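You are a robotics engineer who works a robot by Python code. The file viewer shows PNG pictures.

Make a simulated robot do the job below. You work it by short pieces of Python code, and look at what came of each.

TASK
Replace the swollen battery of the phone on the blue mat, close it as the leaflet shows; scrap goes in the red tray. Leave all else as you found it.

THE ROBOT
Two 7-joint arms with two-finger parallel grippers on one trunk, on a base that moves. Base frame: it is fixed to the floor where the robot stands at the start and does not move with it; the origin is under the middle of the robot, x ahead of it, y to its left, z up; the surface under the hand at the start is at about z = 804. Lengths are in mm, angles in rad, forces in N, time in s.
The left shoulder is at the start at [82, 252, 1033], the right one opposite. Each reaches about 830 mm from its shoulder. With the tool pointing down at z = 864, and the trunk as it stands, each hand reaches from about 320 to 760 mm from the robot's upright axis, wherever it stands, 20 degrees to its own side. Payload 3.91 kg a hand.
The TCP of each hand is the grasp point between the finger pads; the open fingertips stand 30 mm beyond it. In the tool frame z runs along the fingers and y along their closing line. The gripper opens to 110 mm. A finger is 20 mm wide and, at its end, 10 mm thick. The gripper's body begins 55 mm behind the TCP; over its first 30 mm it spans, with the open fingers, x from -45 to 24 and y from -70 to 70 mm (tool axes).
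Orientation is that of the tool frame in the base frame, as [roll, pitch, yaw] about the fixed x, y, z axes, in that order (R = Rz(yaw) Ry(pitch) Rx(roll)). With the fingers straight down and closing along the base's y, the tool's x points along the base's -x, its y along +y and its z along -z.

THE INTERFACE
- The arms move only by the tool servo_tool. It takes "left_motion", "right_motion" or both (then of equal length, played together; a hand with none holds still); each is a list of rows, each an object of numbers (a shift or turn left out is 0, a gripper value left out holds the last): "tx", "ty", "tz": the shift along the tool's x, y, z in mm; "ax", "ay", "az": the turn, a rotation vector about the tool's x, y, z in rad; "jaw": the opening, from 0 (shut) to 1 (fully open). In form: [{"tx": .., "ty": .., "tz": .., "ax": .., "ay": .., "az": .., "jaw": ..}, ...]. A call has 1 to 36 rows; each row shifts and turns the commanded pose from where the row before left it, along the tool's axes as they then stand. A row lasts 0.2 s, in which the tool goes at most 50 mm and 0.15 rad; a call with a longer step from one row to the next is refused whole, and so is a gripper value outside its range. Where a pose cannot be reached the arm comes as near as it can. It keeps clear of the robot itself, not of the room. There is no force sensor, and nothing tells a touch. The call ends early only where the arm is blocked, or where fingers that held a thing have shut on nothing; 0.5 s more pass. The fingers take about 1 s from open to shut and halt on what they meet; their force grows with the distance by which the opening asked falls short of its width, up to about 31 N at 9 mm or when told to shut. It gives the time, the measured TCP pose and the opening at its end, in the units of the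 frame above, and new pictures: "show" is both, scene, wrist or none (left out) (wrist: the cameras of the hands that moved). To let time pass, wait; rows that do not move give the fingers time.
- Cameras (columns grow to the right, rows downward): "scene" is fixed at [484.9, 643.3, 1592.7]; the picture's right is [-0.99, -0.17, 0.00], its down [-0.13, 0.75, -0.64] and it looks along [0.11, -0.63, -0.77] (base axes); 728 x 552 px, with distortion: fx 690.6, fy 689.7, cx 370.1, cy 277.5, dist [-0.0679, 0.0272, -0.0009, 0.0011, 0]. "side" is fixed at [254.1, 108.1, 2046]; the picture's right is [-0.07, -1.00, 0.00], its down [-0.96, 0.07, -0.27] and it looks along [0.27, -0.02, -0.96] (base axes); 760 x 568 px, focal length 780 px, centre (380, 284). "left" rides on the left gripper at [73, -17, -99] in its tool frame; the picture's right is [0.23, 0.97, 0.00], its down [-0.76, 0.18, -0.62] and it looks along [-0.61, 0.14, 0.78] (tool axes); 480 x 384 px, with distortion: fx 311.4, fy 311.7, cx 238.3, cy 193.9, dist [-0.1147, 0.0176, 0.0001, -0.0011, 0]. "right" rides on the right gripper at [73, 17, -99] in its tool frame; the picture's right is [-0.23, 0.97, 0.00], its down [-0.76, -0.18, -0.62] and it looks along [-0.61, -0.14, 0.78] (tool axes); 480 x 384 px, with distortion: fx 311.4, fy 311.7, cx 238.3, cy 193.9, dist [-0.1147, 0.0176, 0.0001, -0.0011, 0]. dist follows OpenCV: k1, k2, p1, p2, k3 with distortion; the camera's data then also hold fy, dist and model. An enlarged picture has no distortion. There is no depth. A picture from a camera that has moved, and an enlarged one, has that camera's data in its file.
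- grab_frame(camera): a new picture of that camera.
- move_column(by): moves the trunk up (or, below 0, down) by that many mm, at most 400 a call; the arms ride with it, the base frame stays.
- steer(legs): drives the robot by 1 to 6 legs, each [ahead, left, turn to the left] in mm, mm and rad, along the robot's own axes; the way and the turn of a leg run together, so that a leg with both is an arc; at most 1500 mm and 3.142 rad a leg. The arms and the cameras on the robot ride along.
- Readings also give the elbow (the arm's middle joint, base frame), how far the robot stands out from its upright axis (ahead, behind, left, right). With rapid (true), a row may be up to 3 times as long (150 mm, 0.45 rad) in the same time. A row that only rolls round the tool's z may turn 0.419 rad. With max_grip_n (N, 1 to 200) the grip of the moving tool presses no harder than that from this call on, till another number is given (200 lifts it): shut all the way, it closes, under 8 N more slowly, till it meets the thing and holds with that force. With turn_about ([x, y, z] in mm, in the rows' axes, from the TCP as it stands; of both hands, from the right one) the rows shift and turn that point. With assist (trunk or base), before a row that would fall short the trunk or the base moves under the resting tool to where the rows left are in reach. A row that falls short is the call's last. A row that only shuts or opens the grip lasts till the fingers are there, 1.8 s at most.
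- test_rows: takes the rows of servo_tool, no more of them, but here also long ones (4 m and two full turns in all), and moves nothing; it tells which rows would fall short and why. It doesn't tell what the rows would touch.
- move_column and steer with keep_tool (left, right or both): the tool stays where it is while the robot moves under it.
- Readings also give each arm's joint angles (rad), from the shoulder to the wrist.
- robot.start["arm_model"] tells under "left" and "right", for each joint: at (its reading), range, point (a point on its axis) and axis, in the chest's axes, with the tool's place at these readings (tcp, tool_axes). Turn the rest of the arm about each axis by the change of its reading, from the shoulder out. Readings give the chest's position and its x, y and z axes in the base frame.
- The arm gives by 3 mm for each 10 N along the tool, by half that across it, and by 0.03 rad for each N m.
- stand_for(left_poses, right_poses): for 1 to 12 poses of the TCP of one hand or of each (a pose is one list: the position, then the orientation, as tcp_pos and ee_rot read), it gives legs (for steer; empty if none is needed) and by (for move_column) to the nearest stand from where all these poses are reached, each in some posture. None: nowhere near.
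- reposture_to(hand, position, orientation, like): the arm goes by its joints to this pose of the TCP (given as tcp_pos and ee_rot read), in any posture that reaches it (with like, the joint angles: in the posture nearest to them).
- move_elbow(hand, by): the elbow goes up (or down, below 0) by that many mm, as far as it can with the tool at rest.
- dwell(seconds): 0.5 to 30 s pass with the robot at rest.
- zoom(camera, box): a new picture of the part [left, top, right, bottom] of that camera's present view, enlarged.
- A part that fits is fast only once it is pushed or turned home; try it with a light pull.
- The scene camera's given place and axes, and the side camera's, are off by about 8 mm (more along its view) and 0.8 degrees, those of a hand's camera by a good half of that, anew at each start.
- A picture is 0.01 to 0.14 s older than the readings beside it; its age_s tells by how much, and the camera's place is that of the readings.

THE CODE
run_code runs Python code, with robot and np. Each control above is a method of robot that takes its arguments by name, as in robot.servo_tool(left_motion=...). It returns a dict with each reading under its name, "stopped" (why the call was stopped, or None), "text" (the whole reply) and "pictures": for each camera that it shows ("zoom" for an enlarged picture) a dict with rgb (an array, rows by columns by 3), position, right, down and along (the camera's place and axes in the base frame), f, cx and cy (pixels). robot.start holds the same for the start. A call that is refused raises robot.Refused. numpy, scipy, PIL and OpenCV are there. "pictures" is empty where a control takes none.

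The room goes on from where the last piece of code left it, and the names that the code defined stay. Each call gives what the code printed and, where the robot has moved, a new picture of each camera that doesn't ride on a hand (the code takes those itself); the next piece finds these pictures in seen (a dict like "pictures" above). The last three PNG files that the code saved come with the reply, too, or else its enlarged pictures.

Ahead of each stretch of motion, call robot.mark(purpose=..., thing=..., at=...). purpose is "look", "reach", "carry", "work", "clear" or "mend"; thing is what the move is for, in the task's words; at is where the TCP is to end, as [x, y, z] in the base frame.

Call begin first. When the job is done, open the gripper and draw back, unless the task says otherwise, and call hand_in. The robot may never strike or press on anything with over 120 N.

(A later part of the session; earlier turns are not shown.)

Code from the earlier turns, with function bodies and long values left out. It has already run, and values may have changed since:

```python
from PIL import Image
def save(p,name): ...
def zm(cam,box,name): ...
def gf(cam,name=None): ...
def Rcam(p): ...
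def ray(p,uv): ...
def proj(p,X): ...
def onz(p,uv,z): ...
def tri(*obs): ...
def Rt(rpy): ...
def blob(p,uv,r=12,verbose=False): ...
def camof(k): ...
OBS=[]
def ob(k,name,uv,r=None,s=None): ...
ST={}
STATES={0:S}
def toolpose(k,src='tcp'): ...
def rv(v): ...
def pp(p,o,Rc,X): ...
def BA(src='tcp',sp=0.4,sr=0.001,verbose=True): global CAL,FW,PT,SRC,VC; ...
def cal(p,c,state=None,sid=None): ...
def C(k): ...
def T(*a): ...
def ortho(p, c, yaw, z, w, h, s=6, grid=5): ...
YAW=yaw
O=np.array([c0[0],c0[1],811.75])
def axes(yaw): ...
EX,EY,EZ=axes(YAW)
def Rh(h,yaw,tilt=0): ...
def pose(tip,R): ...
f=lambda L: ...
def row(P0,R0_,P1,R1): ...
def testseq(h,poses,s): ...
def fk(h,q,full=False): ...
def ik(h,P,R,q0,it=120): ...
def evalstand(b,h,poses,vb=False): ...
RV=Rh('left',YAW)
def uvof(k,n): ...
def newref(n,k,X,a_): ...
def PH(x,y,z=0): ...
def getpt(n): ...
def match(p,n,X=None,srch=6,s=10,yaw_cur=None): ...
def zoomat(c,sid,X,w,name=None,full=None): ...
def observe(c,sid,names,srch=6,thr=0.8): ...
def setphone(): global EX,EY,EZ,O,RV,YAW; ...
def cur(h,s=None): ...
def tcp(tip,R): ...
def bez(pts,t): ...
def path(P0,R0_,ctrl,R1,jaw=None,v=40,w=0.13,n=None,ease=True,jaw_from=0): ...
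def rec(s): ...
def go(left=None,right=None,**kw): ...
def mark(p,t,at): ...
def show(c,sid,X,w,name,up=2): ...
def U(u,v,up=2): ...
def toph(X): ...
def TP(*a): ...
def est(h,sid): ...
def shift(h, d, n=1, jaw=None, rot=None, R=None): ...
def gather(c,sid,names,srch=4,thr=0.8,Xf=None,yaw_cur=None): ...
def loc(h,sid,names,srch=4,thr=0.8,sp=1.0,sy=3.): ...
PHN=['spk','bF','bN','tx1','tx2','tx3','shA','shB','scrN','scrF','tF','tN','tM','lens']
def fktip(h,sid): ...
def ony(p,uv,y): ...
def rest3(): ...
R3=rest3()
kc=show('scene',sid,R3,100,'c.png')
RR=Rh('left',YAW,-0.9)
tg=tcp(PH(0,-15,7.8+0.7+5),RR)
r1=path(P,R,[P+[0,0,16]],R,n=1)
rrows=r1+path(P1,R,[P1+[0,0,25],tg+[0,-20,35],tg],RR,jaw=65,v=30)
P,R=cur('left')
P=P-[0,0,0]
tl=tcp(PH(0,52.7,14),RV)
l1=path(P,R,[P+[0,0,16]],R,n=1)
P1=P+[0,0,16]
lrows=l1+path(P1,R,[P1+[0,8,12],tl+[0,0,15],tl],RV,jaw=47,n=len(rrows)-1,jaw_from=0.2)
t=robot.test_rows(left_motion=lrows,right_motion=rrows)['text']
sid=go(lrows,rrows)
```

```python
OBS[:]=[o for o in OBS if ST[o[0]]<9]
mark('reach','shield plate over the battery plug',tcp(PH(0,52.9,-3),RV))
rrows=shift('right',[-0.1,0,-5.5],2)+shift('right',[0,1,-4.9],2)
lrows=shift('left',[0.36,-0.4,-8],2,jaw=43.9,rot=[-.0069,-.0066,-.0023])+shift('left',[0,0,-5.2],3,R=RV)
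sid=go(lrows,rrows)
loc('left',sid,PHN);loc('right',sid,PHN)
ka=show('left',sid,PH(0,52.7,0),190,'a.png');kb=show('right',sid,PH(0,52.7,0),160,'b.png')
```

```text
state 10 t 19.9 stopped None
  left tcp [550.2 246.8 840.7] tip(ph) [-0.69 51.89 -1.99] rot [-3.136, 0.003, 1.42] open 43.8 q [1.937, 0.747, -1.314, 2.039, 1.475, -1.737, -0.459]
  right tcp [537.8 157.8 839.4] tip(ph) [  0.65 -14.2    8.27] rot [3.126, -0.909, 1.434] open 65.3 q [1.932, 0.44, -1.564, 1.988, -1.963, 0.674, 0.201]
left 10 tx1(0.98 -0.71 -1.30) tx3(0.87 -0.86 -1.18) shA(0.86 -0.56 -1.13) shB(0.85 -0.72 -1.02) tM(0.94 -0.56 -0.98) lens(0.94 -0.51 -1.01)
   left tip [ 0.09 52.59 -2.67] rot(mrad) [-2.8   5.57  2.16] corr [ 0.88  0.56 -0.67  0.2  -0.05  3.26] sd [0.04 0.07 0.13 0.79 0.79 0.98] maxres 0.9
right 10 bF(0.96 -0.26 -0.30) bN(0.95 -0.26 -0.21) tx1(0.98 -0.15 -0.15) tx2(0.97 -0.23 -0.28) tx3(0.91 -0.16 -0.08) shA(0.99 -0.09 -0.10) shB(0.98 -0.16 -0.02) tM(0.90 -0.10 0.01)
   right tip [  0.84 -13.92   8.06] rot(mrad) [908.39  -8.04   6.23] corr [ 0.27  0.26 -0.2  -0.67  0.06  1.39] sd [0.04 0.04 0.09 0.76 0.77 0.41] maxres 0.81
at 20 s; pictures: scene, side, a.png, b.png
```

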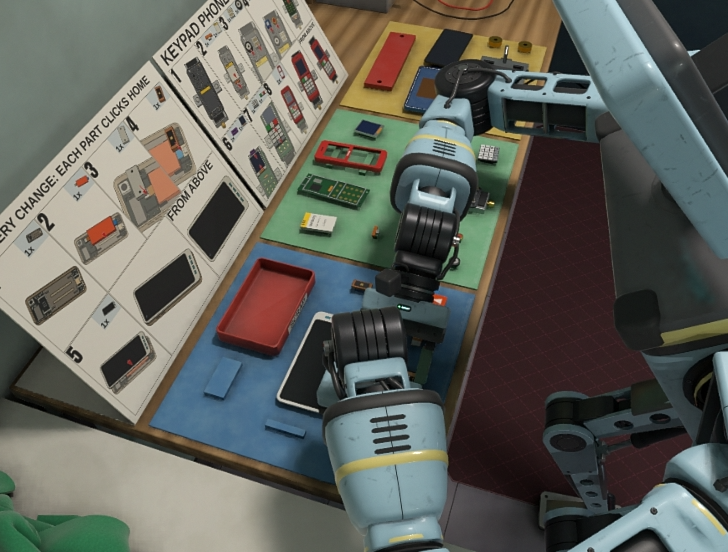

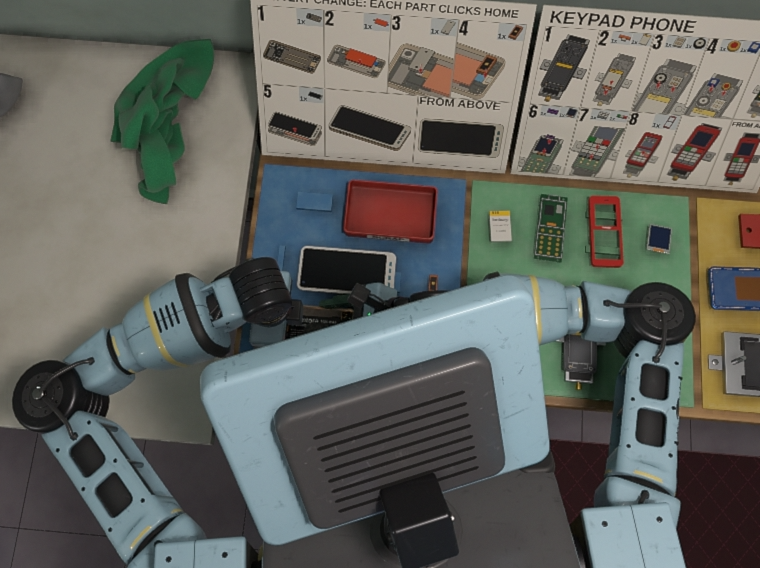

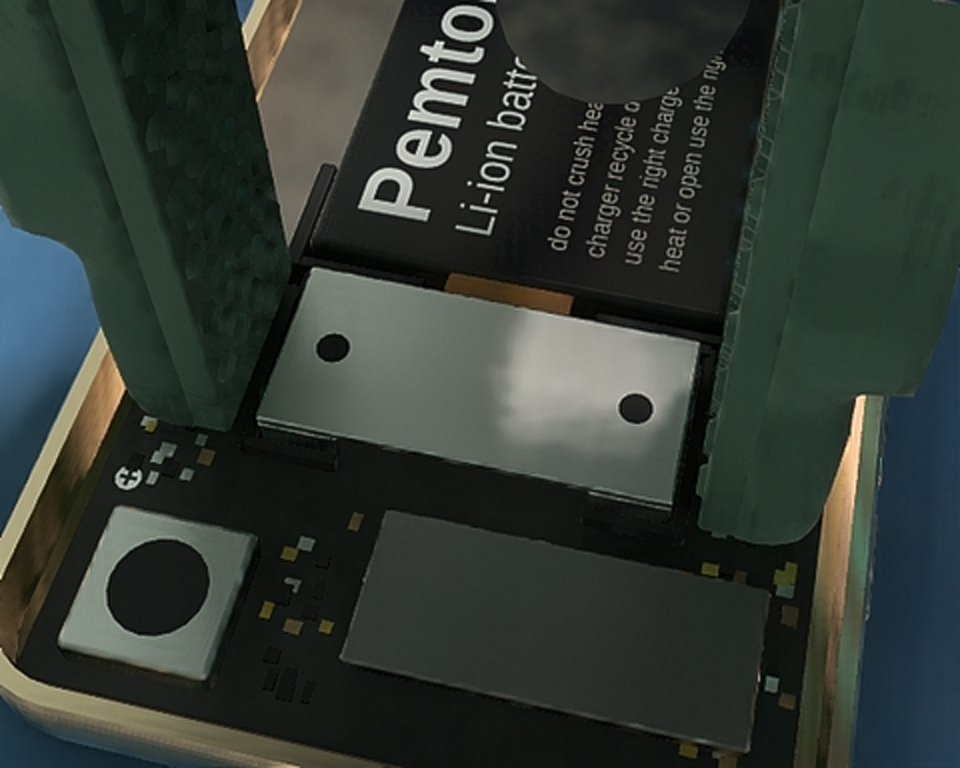

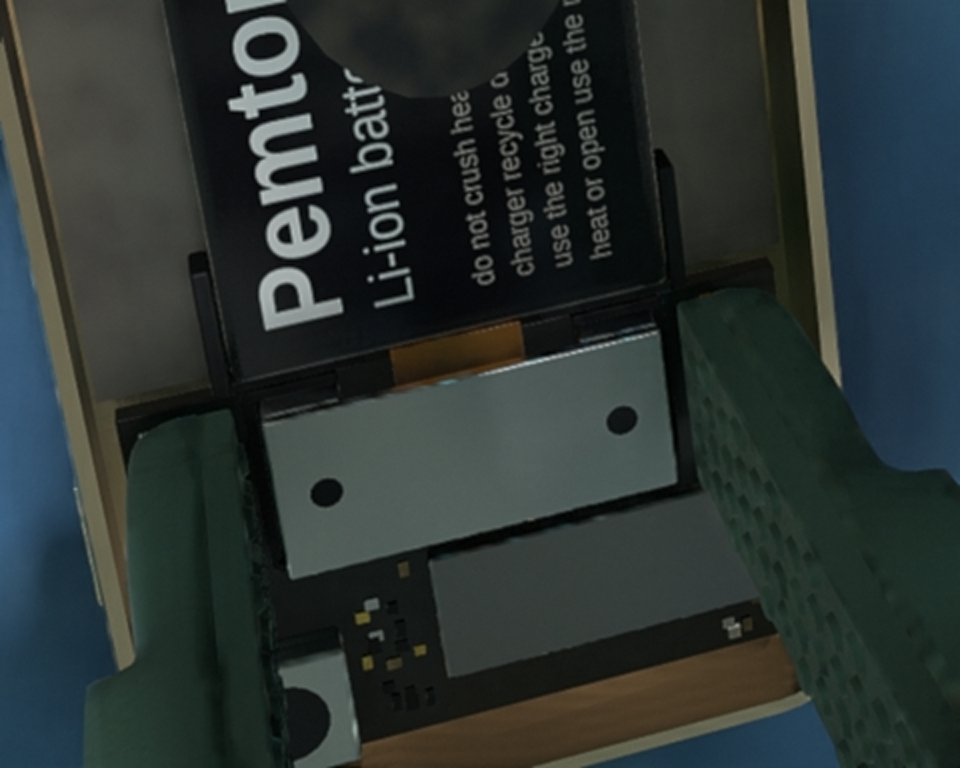

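```python
sid=go([{'tz':0.2,'jaw':0.},{'jaw':0.},{'jaw':0.}],None,max_grip_n=20)
loc('left',sid,PHN);K_SH_GRIP=show('left',sid,PH(0,52.7,0),190,'c.png');SH_GRIP_SID=sid
op=STATES[sid]['left_opening']
if 37<op<41.5:
    mark('work','shield plate over the battery plug',tcp(PH(0,52.7,5),RV))
    sid=go(shift('left',[0,0,8],6))
    PHN=[n for n in PHN if n not in('shA','shB')]
    loc('left',sid,PHN);loc('right',sid,PHN)
    ka=show('left',sid,PH(0,52.7,4),190,'a.png');kb=show('right',sid,PH(0,52.7,0),160,'b.png')
```

```text
state 11 t 21.0 stopped None
  left tcp [549.9 246.7 841. ] tip(ph) [-0.98 51.75 -1.69] rot [-3.136, 0.003, 1.42] open 39.7 q [1.937, 0.749, -1.312, 2.04, 1.475, -1.737, -0.457]
  right tcp [537.8 157.8 839.4] tip(ph) [  0.65 -14.2    8.27] rot [3.126, -0.909, 1.434] open 65.3 q [1.932, 0.44, -1.564, 1.988, -1.963, 0.672, 0.201]
left 11 tx1(0.98 -0.90 -1.17) tx3(0.87 -1.05 -1.15) tM(0.94 -0.81 -0.89) lens(0.95 -0.75 -0.88)
   left tip [ 0.07 52.33 -2.45] rot(mrad) [-2.96  5.55  0.52] corr [ 1.12  0.41 -0.76  0.04 -0.05  1.63] sd [0.04 0.08 0.14 0.79 0.79 1.03] maxres 0.36
state 12 t 22.5 stopped None
  left tcp [551.3 246.4 847.2] tip(ph) [ 0.51 51.66  4.51] rot [-3.138, 0.003, 1.42] open 39.7 q [1.95, 0.747, -1.304, 2.04, 1.489, -1.749, -0.456]
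  right tcp [537.8 157.7 839.4] tip(ph) [  0.75 -14.3    8.28] rot [3.124, -0.909, 1.433] open 65.3 q [1.932, 0.44, -1.564, 1.988, -1.963, 0.672, 0.201]
left 12 tx1(0.98 0.56 -0.73) tx3(0.88 0.61 -0.65) tM(0.94 0.62 -0.78) lens(0.97 0.63 -0.79)
   left tip [-0.13 52.49  4.69] rot(mrad) [-3.03  3.66  0.25] corr [-0.51  0.91  0.18 -0.02  0.07  1.35] sd [0.05 0.08 0.14 0.79 0.79 1.04] maxres 0.35
right 12 bF(0.96 -0.35 -0.33) bN(0.96 -0.31 -0.22) tx1(0.99 -0.18 -0.18) tx2(0.97 -0.31 -0.29) tx3(0.92 -0.18 -0.11) scrN(0.87 -0.20 -0.17) scrF(0.86 -0.03 -0.34)
   right tip [  1.   -14.02   8.17] rot(mrad) [908.92 -10.03   5.05] corr [ 0.34  0.24 -0.1  -0.15 -0.01  2.1 ] sd [0.04 0.04 0.09 0.74 0.75 0.49] maxres 1.54
at 23 s; pictures: scene, side, c.png, a.png, b.png
```

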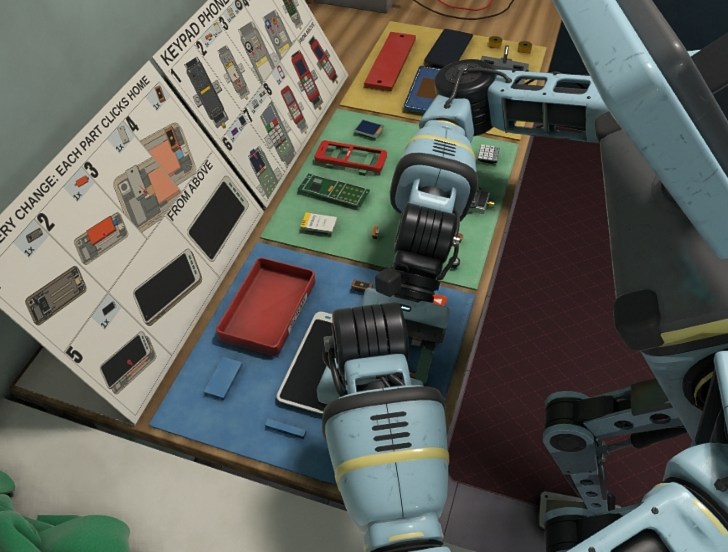

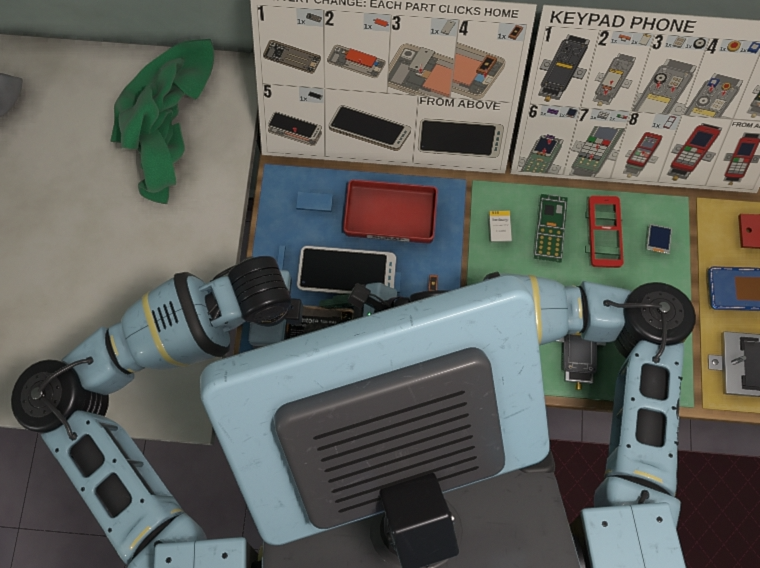

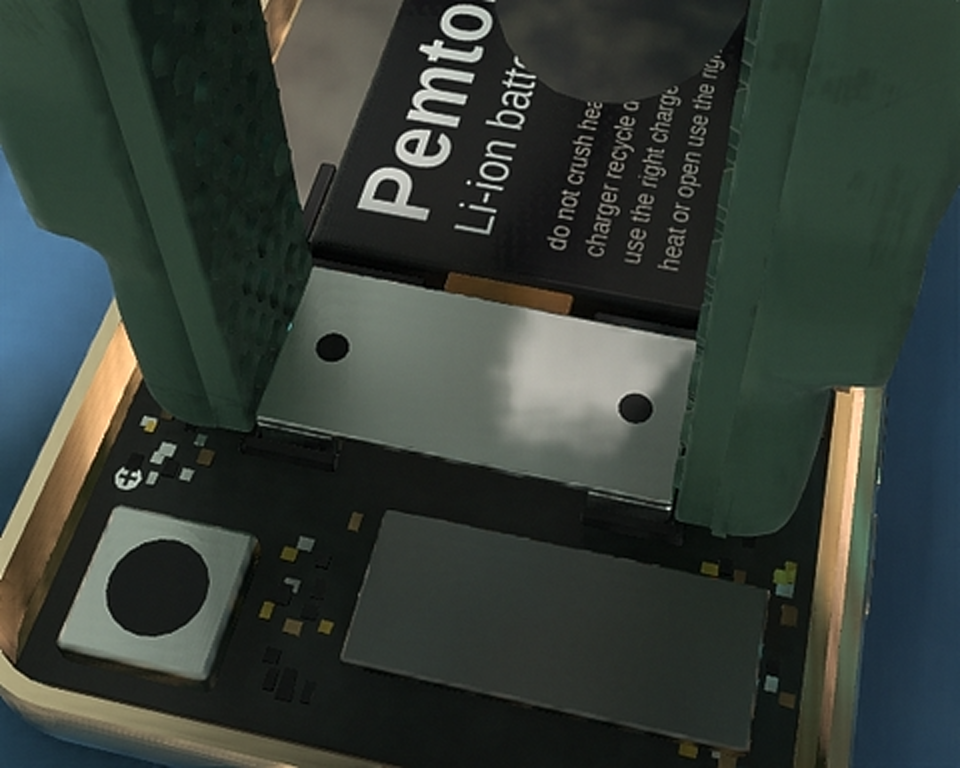

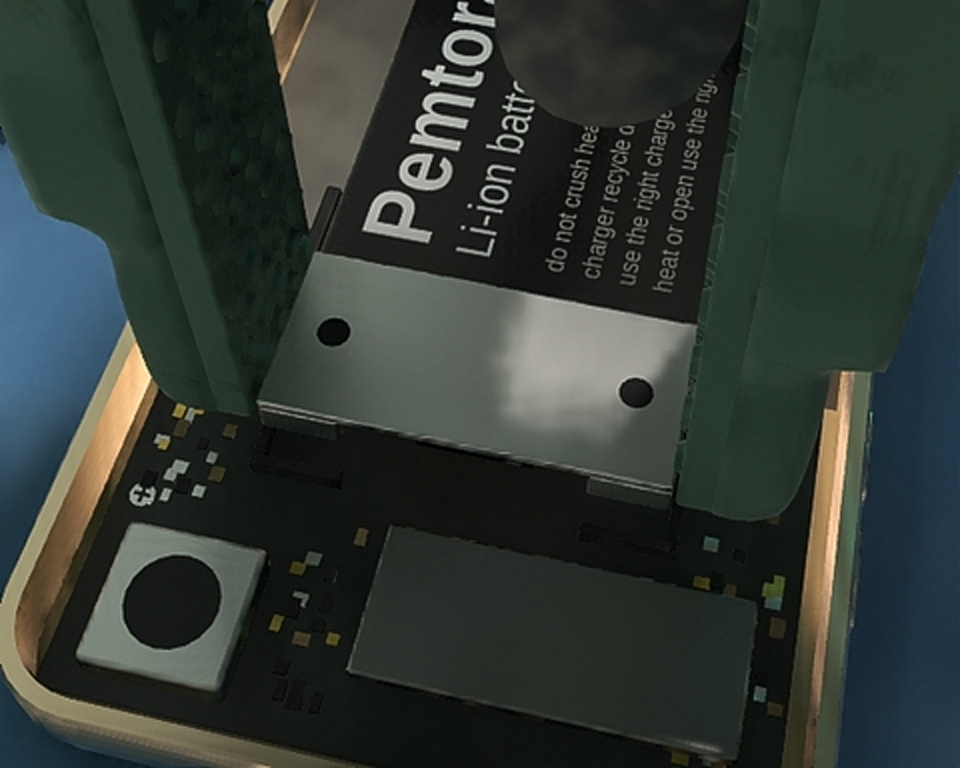

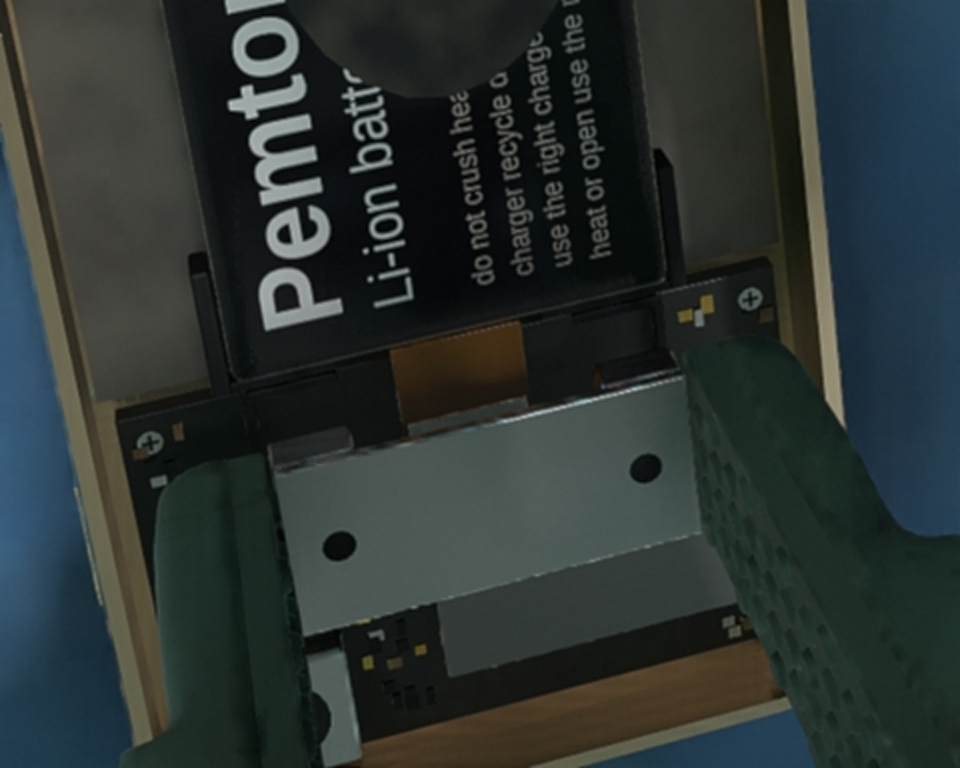

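```python
BAR=np.array([662.15,242.56,811.4])
P,R=est('left',sid);tg=tcp(BAR+[0,0,5.3],RV)
mark('carry','shield plate, to the rest',tg-[0,0,3])
sid=go(path(P,R,[P+[0,0,25],tg+[0,0,25],tg],R,v=28))
loc('left',sid,['dot','lens','tM','tF','scrF','tx1','key0']);print(est('left',sid))
ka=show('left',sid,BAR,220,'a.png');kb=show('right',sid,BAR,130,'b.png')
```

```text
state 13 t 24.1 stopped None
  left tcp [663.4 241.7 846.3] tip(ph) [112.    63.73   3.61] rot [-3.136, 0.003, 1.42] open 39.7 q [2.0, 0.564, -1.326, 1.557, 1.436, -1.728, -0.754]
  right tcp [537.8 157.7 839.4] tip(ph) [  0.75 -14.3    8.28] rot [3.124, -0.909, 1.433] open 65.4 q [1.932, 0.44, -1.564, 1.988, -1.965, 0.672, 0.201]
left 13 lens(0.99 1.73 0.67) tx1(0.98 1.71 1.18)
   left tip [110.88  63.71   4.73] rot(mrad) [-3.12  5.81  0.97] corr [-1.1   0.15  1.12 -0.08  0.23  2.07] sd [0.17 0.17 0.29 0.8  0.81 1.39] maxres 0.54
(array([662.3 , 241.85, 847.42]), array([[ 0.15,  0.99, -0.01],
       [ 0.99, -0.15, -0.  ],
       [-0.  , -0.01, -1.  ]]))
at 24 s; pictures: scene, side, a.png, b.png
```

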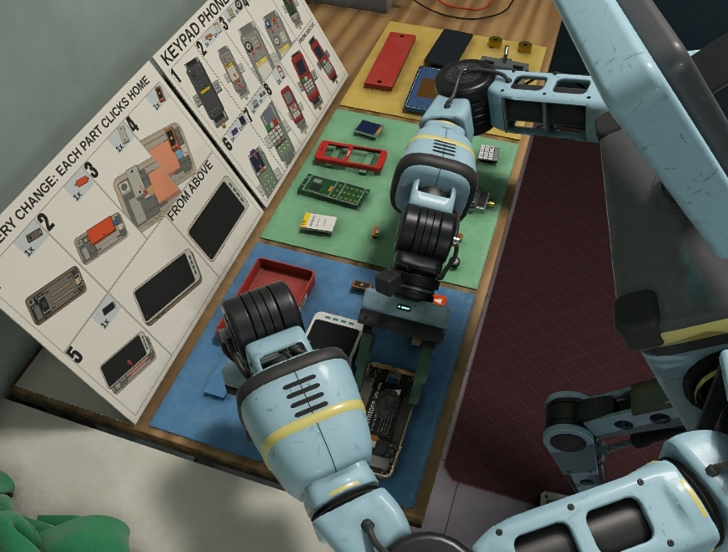

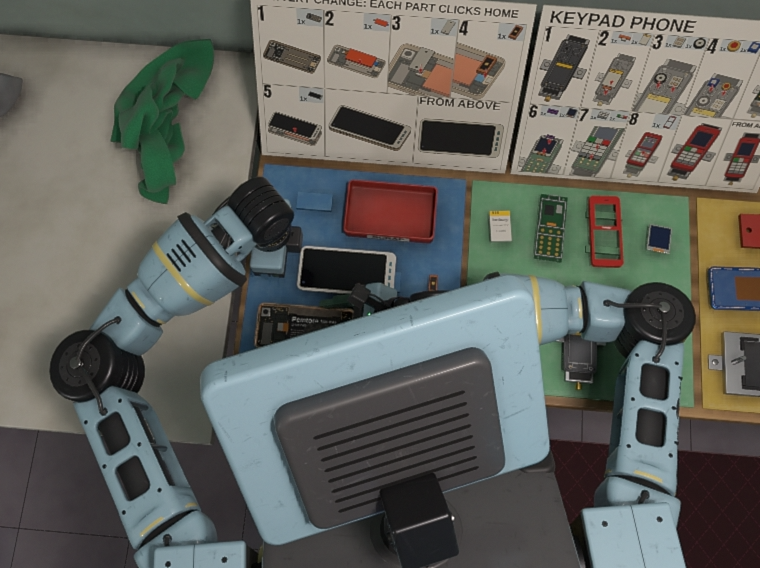

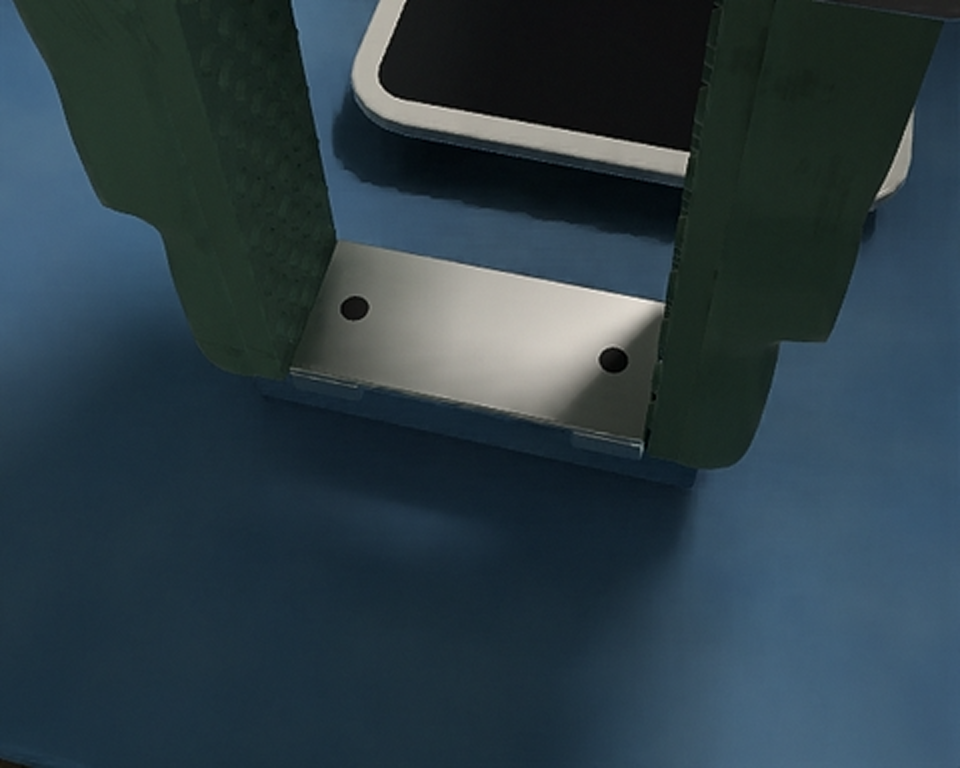

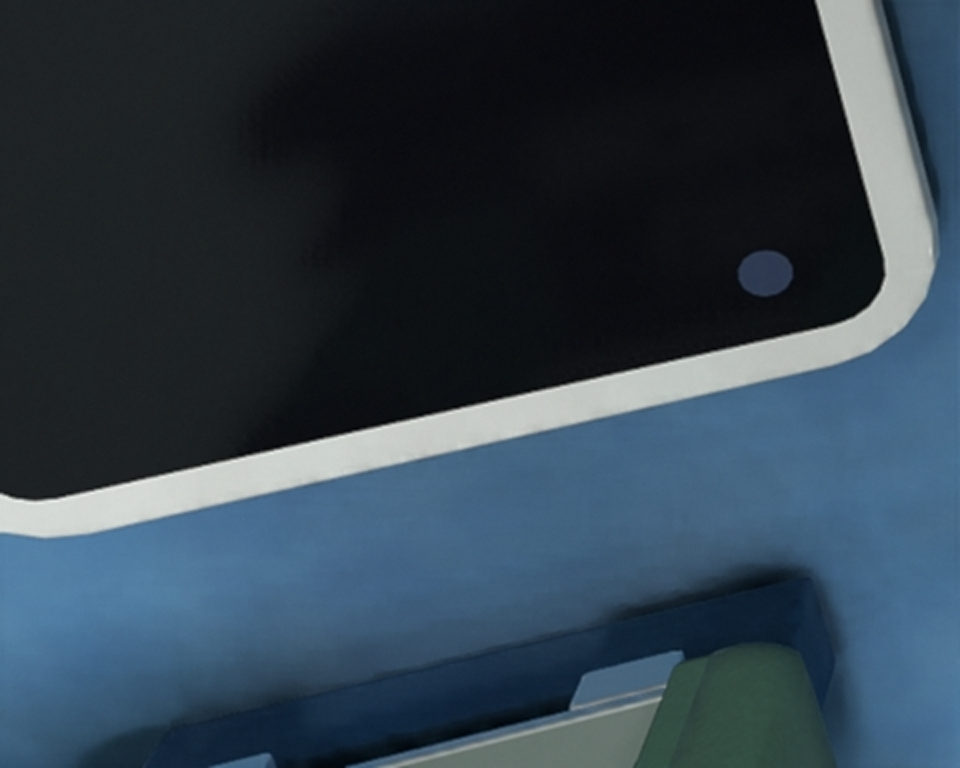

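```python
sid=go(shift('left',[0,0.7,-2.4],1)+shift('left',[0,0,-1.6],1)+[{'tx':0.},{'jaw':46.5/110}])
loc('left',sid,['lens','tx1']);SH_REST_SID=sid
K_SH_REST=show('left',sid,BAR,220,'c.png')
P,R=est('left',sid);tg=tcp(PH(0,9,6),RV);P1=P+[0,0,12]
rows=path(P,R,[P1],R,n=1)+path(P1,R,[P1+[0,0,12],tg+[0,0,22],tg],R,v=28)
t=robot.test_rows(left_motion=rows)['text'];print(t)
if 'every row' in t:
    mark('reach','swollen battery',tcp(PH(0,9,-5.5),RV))
    sid=go(rows)
    loc('left',sid,PHN);loc('right',sid,PHN)
    ka=show('left',sid,PH(0,20,0),280,'a.png');kb=show('right',sid,PH(0,10,0),280,'b.png')
```

```text
state 14 t 25.1 stopped None
  left tcp [662.5 243.  841.8] tip(ph) [111.04  64.91  -0.89] rot [-3.14, 0.002, 1.421] open 46.6 q [1.993, 0.565, -1.328, 1.56, 1.428, -1.719, -0.754]
  right tcp [537.8 157.7 839.4] tip(ph) [  0.75 -14.3    8.28] rot [3.124, -0.909, 1.433] open 65.2 q [1.932, 0.44, -1.564, 1.986, -1.965, 0.672, 0.201]
left 14 lens(0.98 -0.06 1.16) tx1(0.98 -0.08 1.46)
   left tip [111.44  64.15  -0.29] rot(mrad) [-2.12  1.73  1.49] corr [ 0.28 -0.81  0.61 -0.09  0.15  1.59] sd [0.17 0.16 0.27 0.79 0.8  1.36] maxres 0.39
every row is in reach
state 15 t 26.9 stopped None
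  left tcp [544.1 204.8 849.1] tip(ph) [-0.28  9.54  6.41] rot [3.141, 0.0, 1.421] open 46.6 q [1.958, 0.63, -1.318, 2.028, 1.482, -1.761, -0.351]
  right tcp [537.8 157.6 839.4] tip(ph) [  0.76 -14.4    8.28] rot [3.124, -0.909, 1.433] open 65.2 q [1.932, 0.44, -1.564, 1.986, -1.963, 0.672, 0.199]
left 15 bF(0.89 -0.11 0.21) tx1(0.98 0.01 -0.19) tx2(0.97 -0.09 0.17) tx3(0.89 0.18 -0.11) scrN(0.95 0.29 -0.30) tF(0.86 -0.05 -0.35) tN(0.95 0.30 -0.24) tM(0.85 0.09 -0.51)
   left tip [-0.47 10.04  7.23] rot(mrad) [ 0.24 -0.56  1.1 ] corr [-0.12  0.51  0.82  0.24 -0.    1.2 ] sd [0.04 0.04 0.08 0.68 0.79 0.47] maxres 1.09
right 15 bF(0.97 -0.35 -0.33) bN(0.96 -0.31 -0.24) tx1(0.98 -0.19 -0.15) tx2(0.98 -0.29 -0.29)
   right tip [  1.02 -14.11   8.14] rot(mrad) [908.68 -10.16   4.47] corr [ 0.34  0.25 -0.13 -0.36  0.16  1.54] sd [0.04 0.04 0.12 0.79 0.8  0.71] maxres 0.91
at 27 s; pictures: scene, side, c.png, a.png, b.png
```

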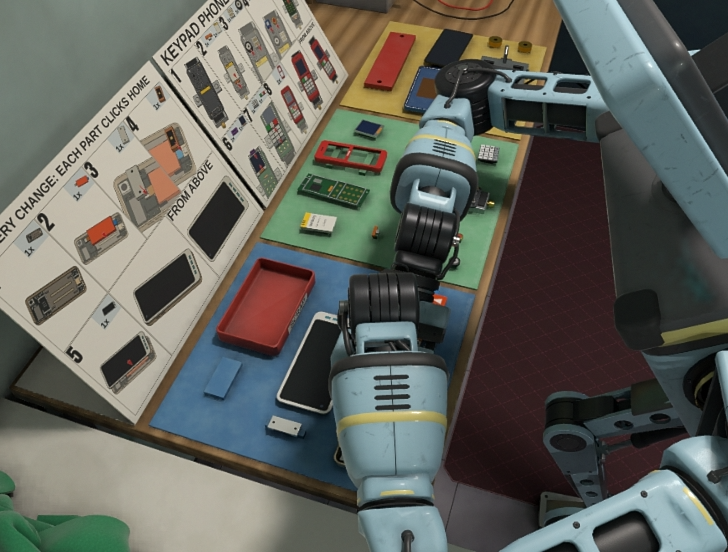

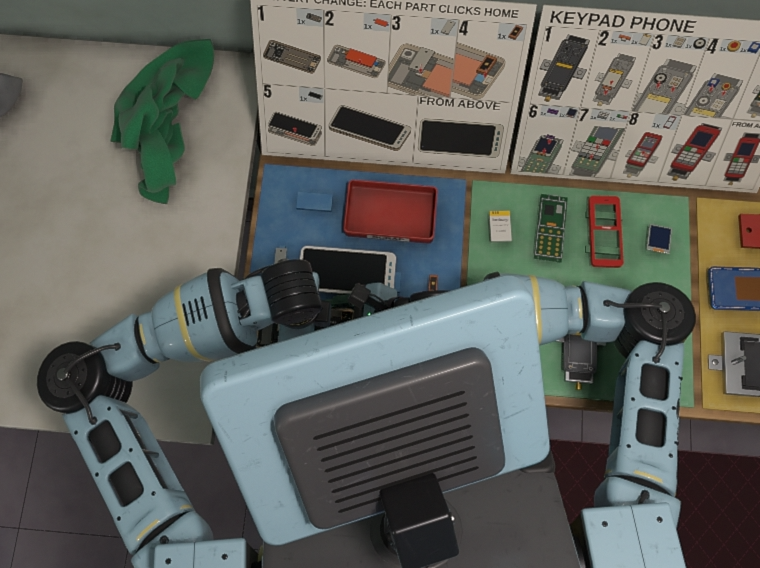

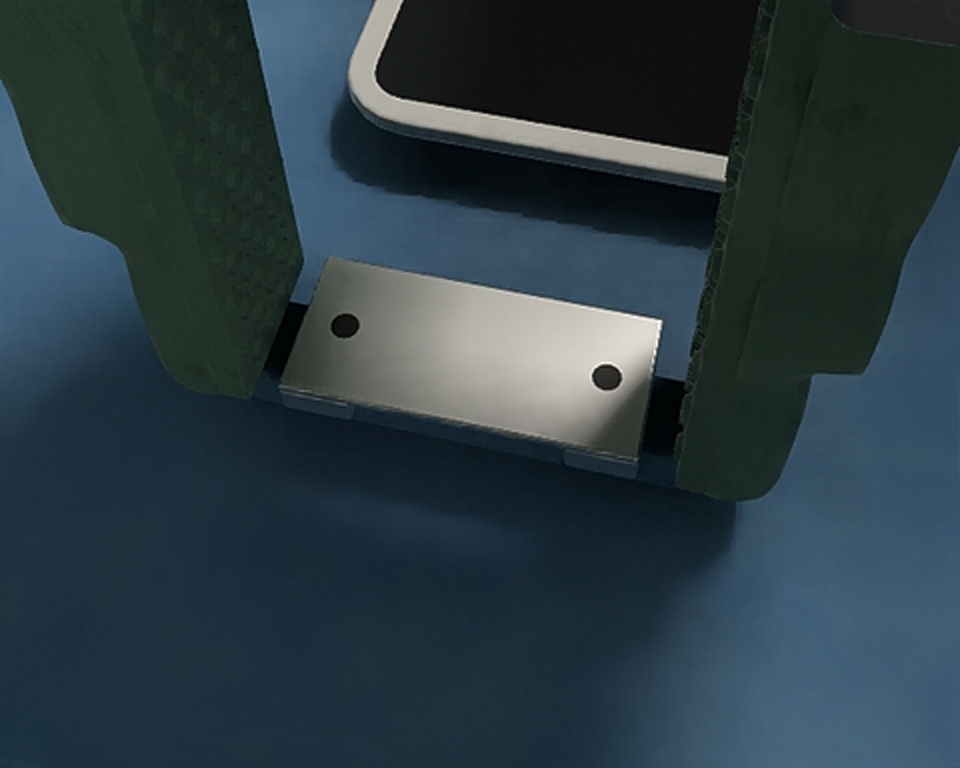

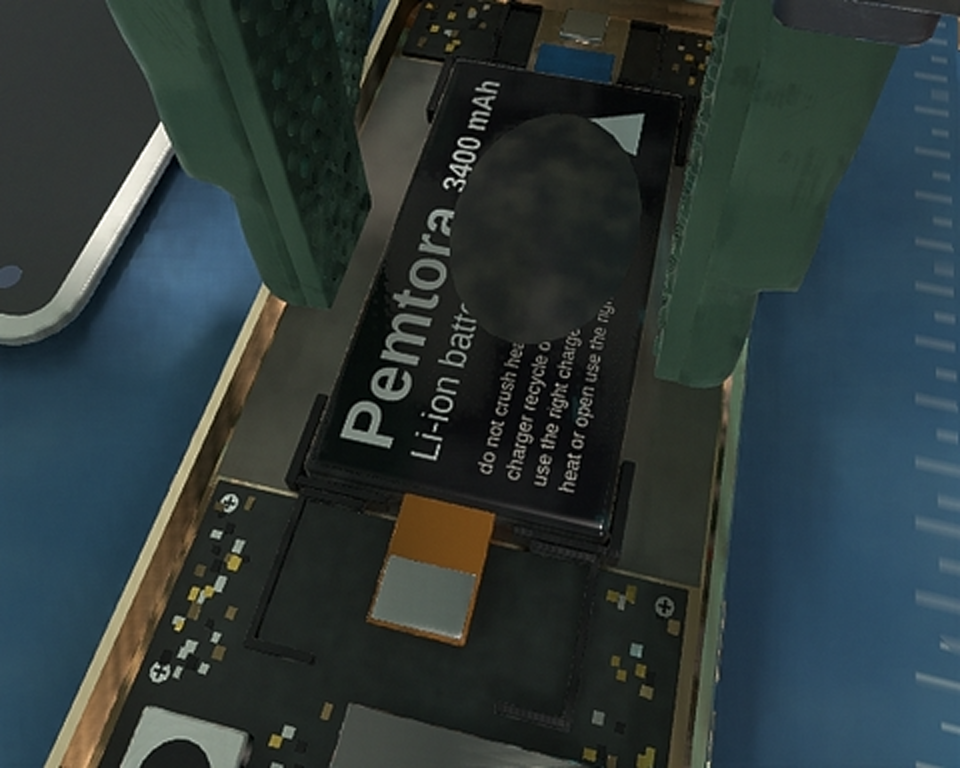

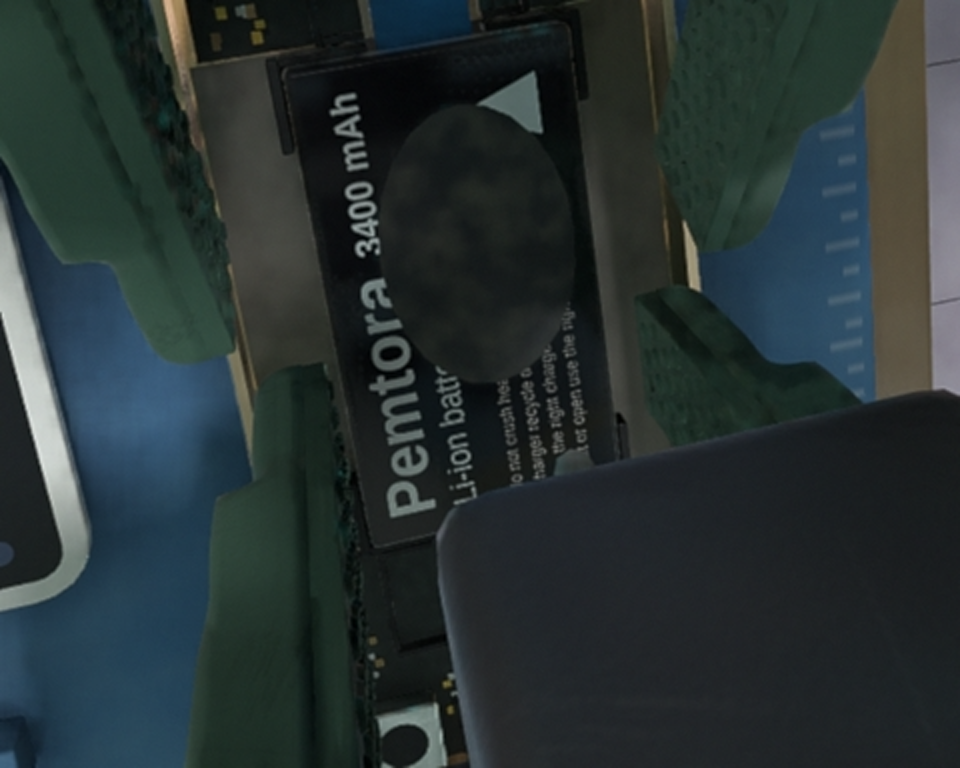

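```python
K_OB1=zoomat('left',sid,PH(0,42,-2),200);K_OB2=zoomat('left',sid,PH(0,-38,-2),130);K_OB3=zoomat('right',sid,PH(0,-40,-2),170)
mark('reach','swollen battery',tcp(PH(0,9.5,-5.6),RV))
sid=go(shift('left',[0.45,-0.5,-5],1)+shift('left',[0,0,-7.8],3)+[{'tx':0.},{'jaw':0.}],None,max_grip_n=16)
loc('left',sid,PHN)
ka=show('left',sid,PH(0,20,0),280,'a.png');kb=show('right',sid,PH(0,10,0),280,'b.png')
Image.fromarray(np.hstack([ortho(C(K_OB1),PH(0,40),YAW,O[2]-1.65,44,56,10),ortho(C(K_OB2),PH(0,-40),YAW,O[2]-1.65,34,56,10),ortho(C(K_OB3),PH(0,-40),YAW,O[2]-1.65,34,56,10)])).point(lambda v:255*(v/255)**0.6).save('c.png')
```

```text
state 16 t 28.5 stopped None
  left tcp [543.7 204.3 836.3] tip(ph) [-0.66  8.93 -6.39] rot [-3.14, 0.002, 1.421] open 43.2 q [1.936, 0.632, -1.332, 2.025, 1.454, -1.744, -0.358]
  right tcp [537.9 157.7 839.4] tip(ph) [  0.85 -14.29   8.28] rot [3.124, -0.909, 1.433] open 65.3 q [1.932, 0.44, -1.564, 1.986, -1.965, 0.672, 0.199]
left 16 bF(0.88 -0.77 -0.42) tx1(0.98 -0.83 -0.37) tx2(0.97 -0.82 -0.34) tx3(0.87 -0.77 -0.34) scrN(0.95 -0.72 -0.47) tF(0.86 -0.86 -0.40) tN(0.94 -0.72 -0.36) tM(0.92 -0.83 -0.43)
   left tip [ 0.1   9.38 -6.24] rot(mrad) [-1.25  1.67 -0.07] corr [ 0.82  0.31  0.15  0.75 -0.03  0.03] sd [0.03 0.03 0.07 0.72 0.78 0.46] maxres 1.49
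at 29 s; pictures: scene, side, a.png, b.png, c.png
```

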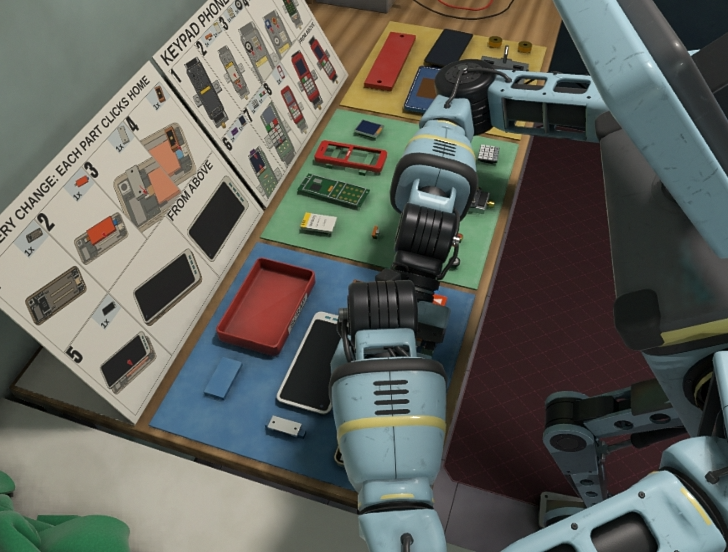

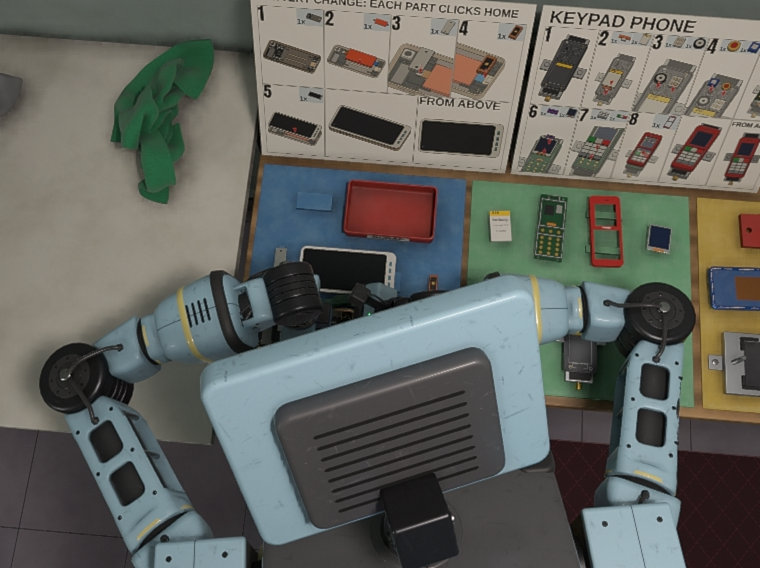

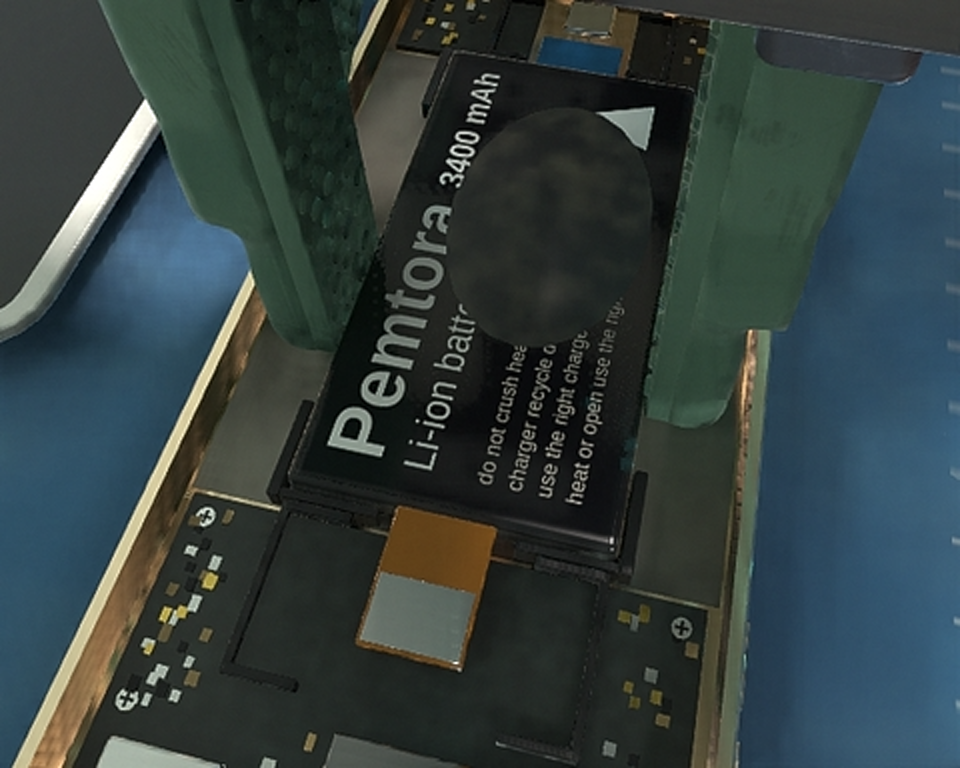

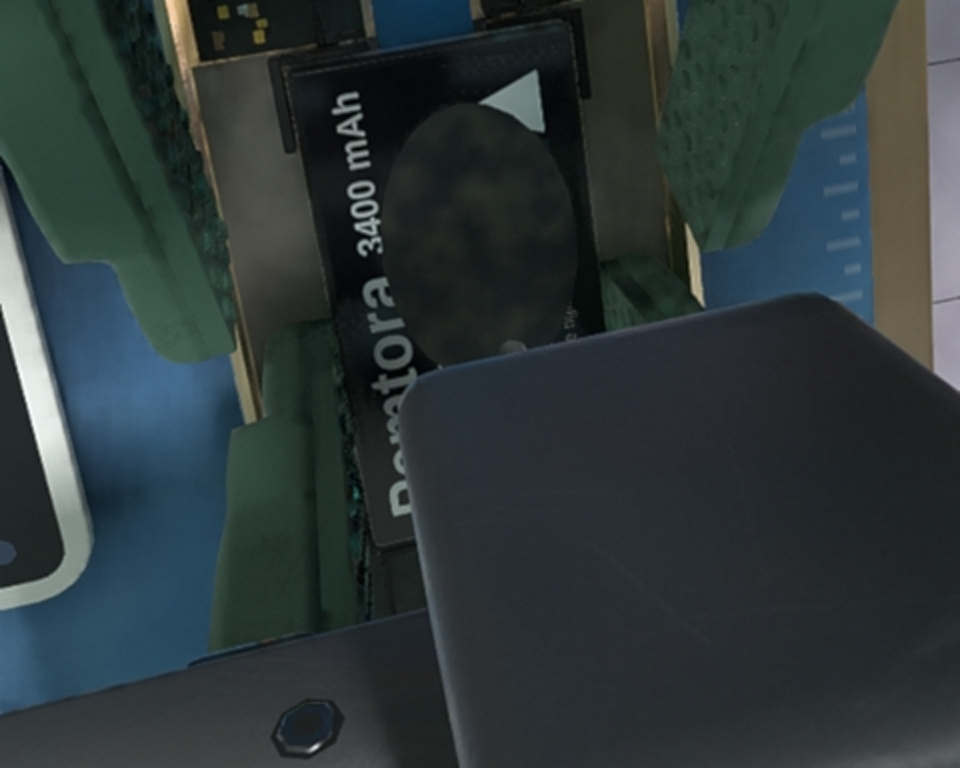

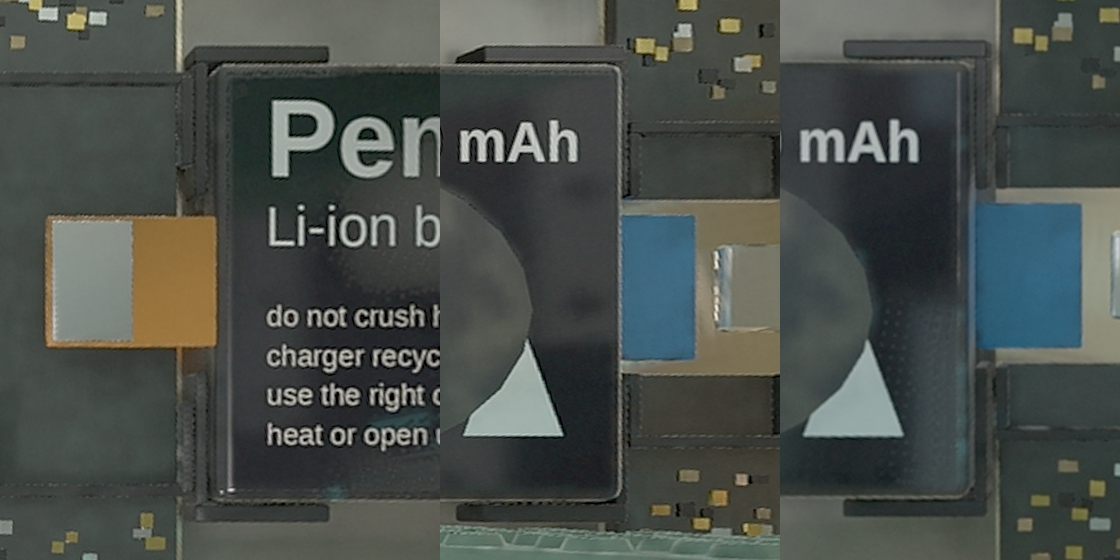

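```python
mark('work','swollen battery',tcp(PH(0,9.4,4),RV))
sid=go(shift('left',[0,0,5],5)+shift('left',[0,0,5],2))
PHN=[n for n in PHN if n[:2]!='tx']
loc('left',sid,PHN);gather('left',sid,['tx1','tx2','tx3'],Xf=lambda n:getpt(n)+[0,0,10])
ka=show('left',sid,PH(0,20,0),280,'a.png');kb=show('right',sid,PH(0,-10,0),280,'b.png')
print('tray',[onz(C('side_tray'),uv,828.7) for uv in ((272,385),(298,143),(705,177),(683,418))])
print('tray floor',T(('side_tray',(312,180)),('scene_tray',(222,296))),T(('side_tray',(680,212)),('scene_tray',(352,66))))
```

```text
state 17 t 30.3 stopped None
  left tcp [543.9 205.7 845.7] tip(ph) [-0.61 10.4   3.01] rot [3.141, 0.0, 1.421] open 43.1 q [1.951, 0.63, -1.318, 2.028, 1.473, -1.759, -0.354]
  right tcp [537.9 157.6 839.4] tip(ph) [  0.86 -14.39   8.28] rot [3.124, -0.909, 1.433] open 64.9 q [1.932, 0.44, -1.564, 1.986, -1.963, 0.672, 0.199]
left 17 scrN(0.94 -0.48 0.81) tF(0.86 -0.75 0.84) tN(0.95 -0.50 0.89) tM(0.81 -0.66 0.67)
   left tip [-0.07  9.71  3.61] rot(mrad) [ 0.05 -0.65  0.07] corr [ 0.42 -0.77  0.6   0.05 -0.06  0.17] sd [0.06 0.05 0.15 0.8  0.8  1.04] maxres 1.51
left 17 tx1(0.98 -0.23 0.38) tx2(0.98 -0.24 0.48) tx3(0.87 -0.18 0.43)
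tray [array([698.56, 134.16, 828.7 ]), array([791.38, 118.79, 828.7 ]), array([766.85, -28.26, 828.7 ]), array([675.02, -11.53, 828.7 ])]
tray floor (array([783.99, 114.78, 809.73]), array([0.48, 0.48])) (array([763.3 , -20.22, 806.72]), array([0.46, 0.46]))
at 30 s; pictures: scene, side, a.png, b.png
```

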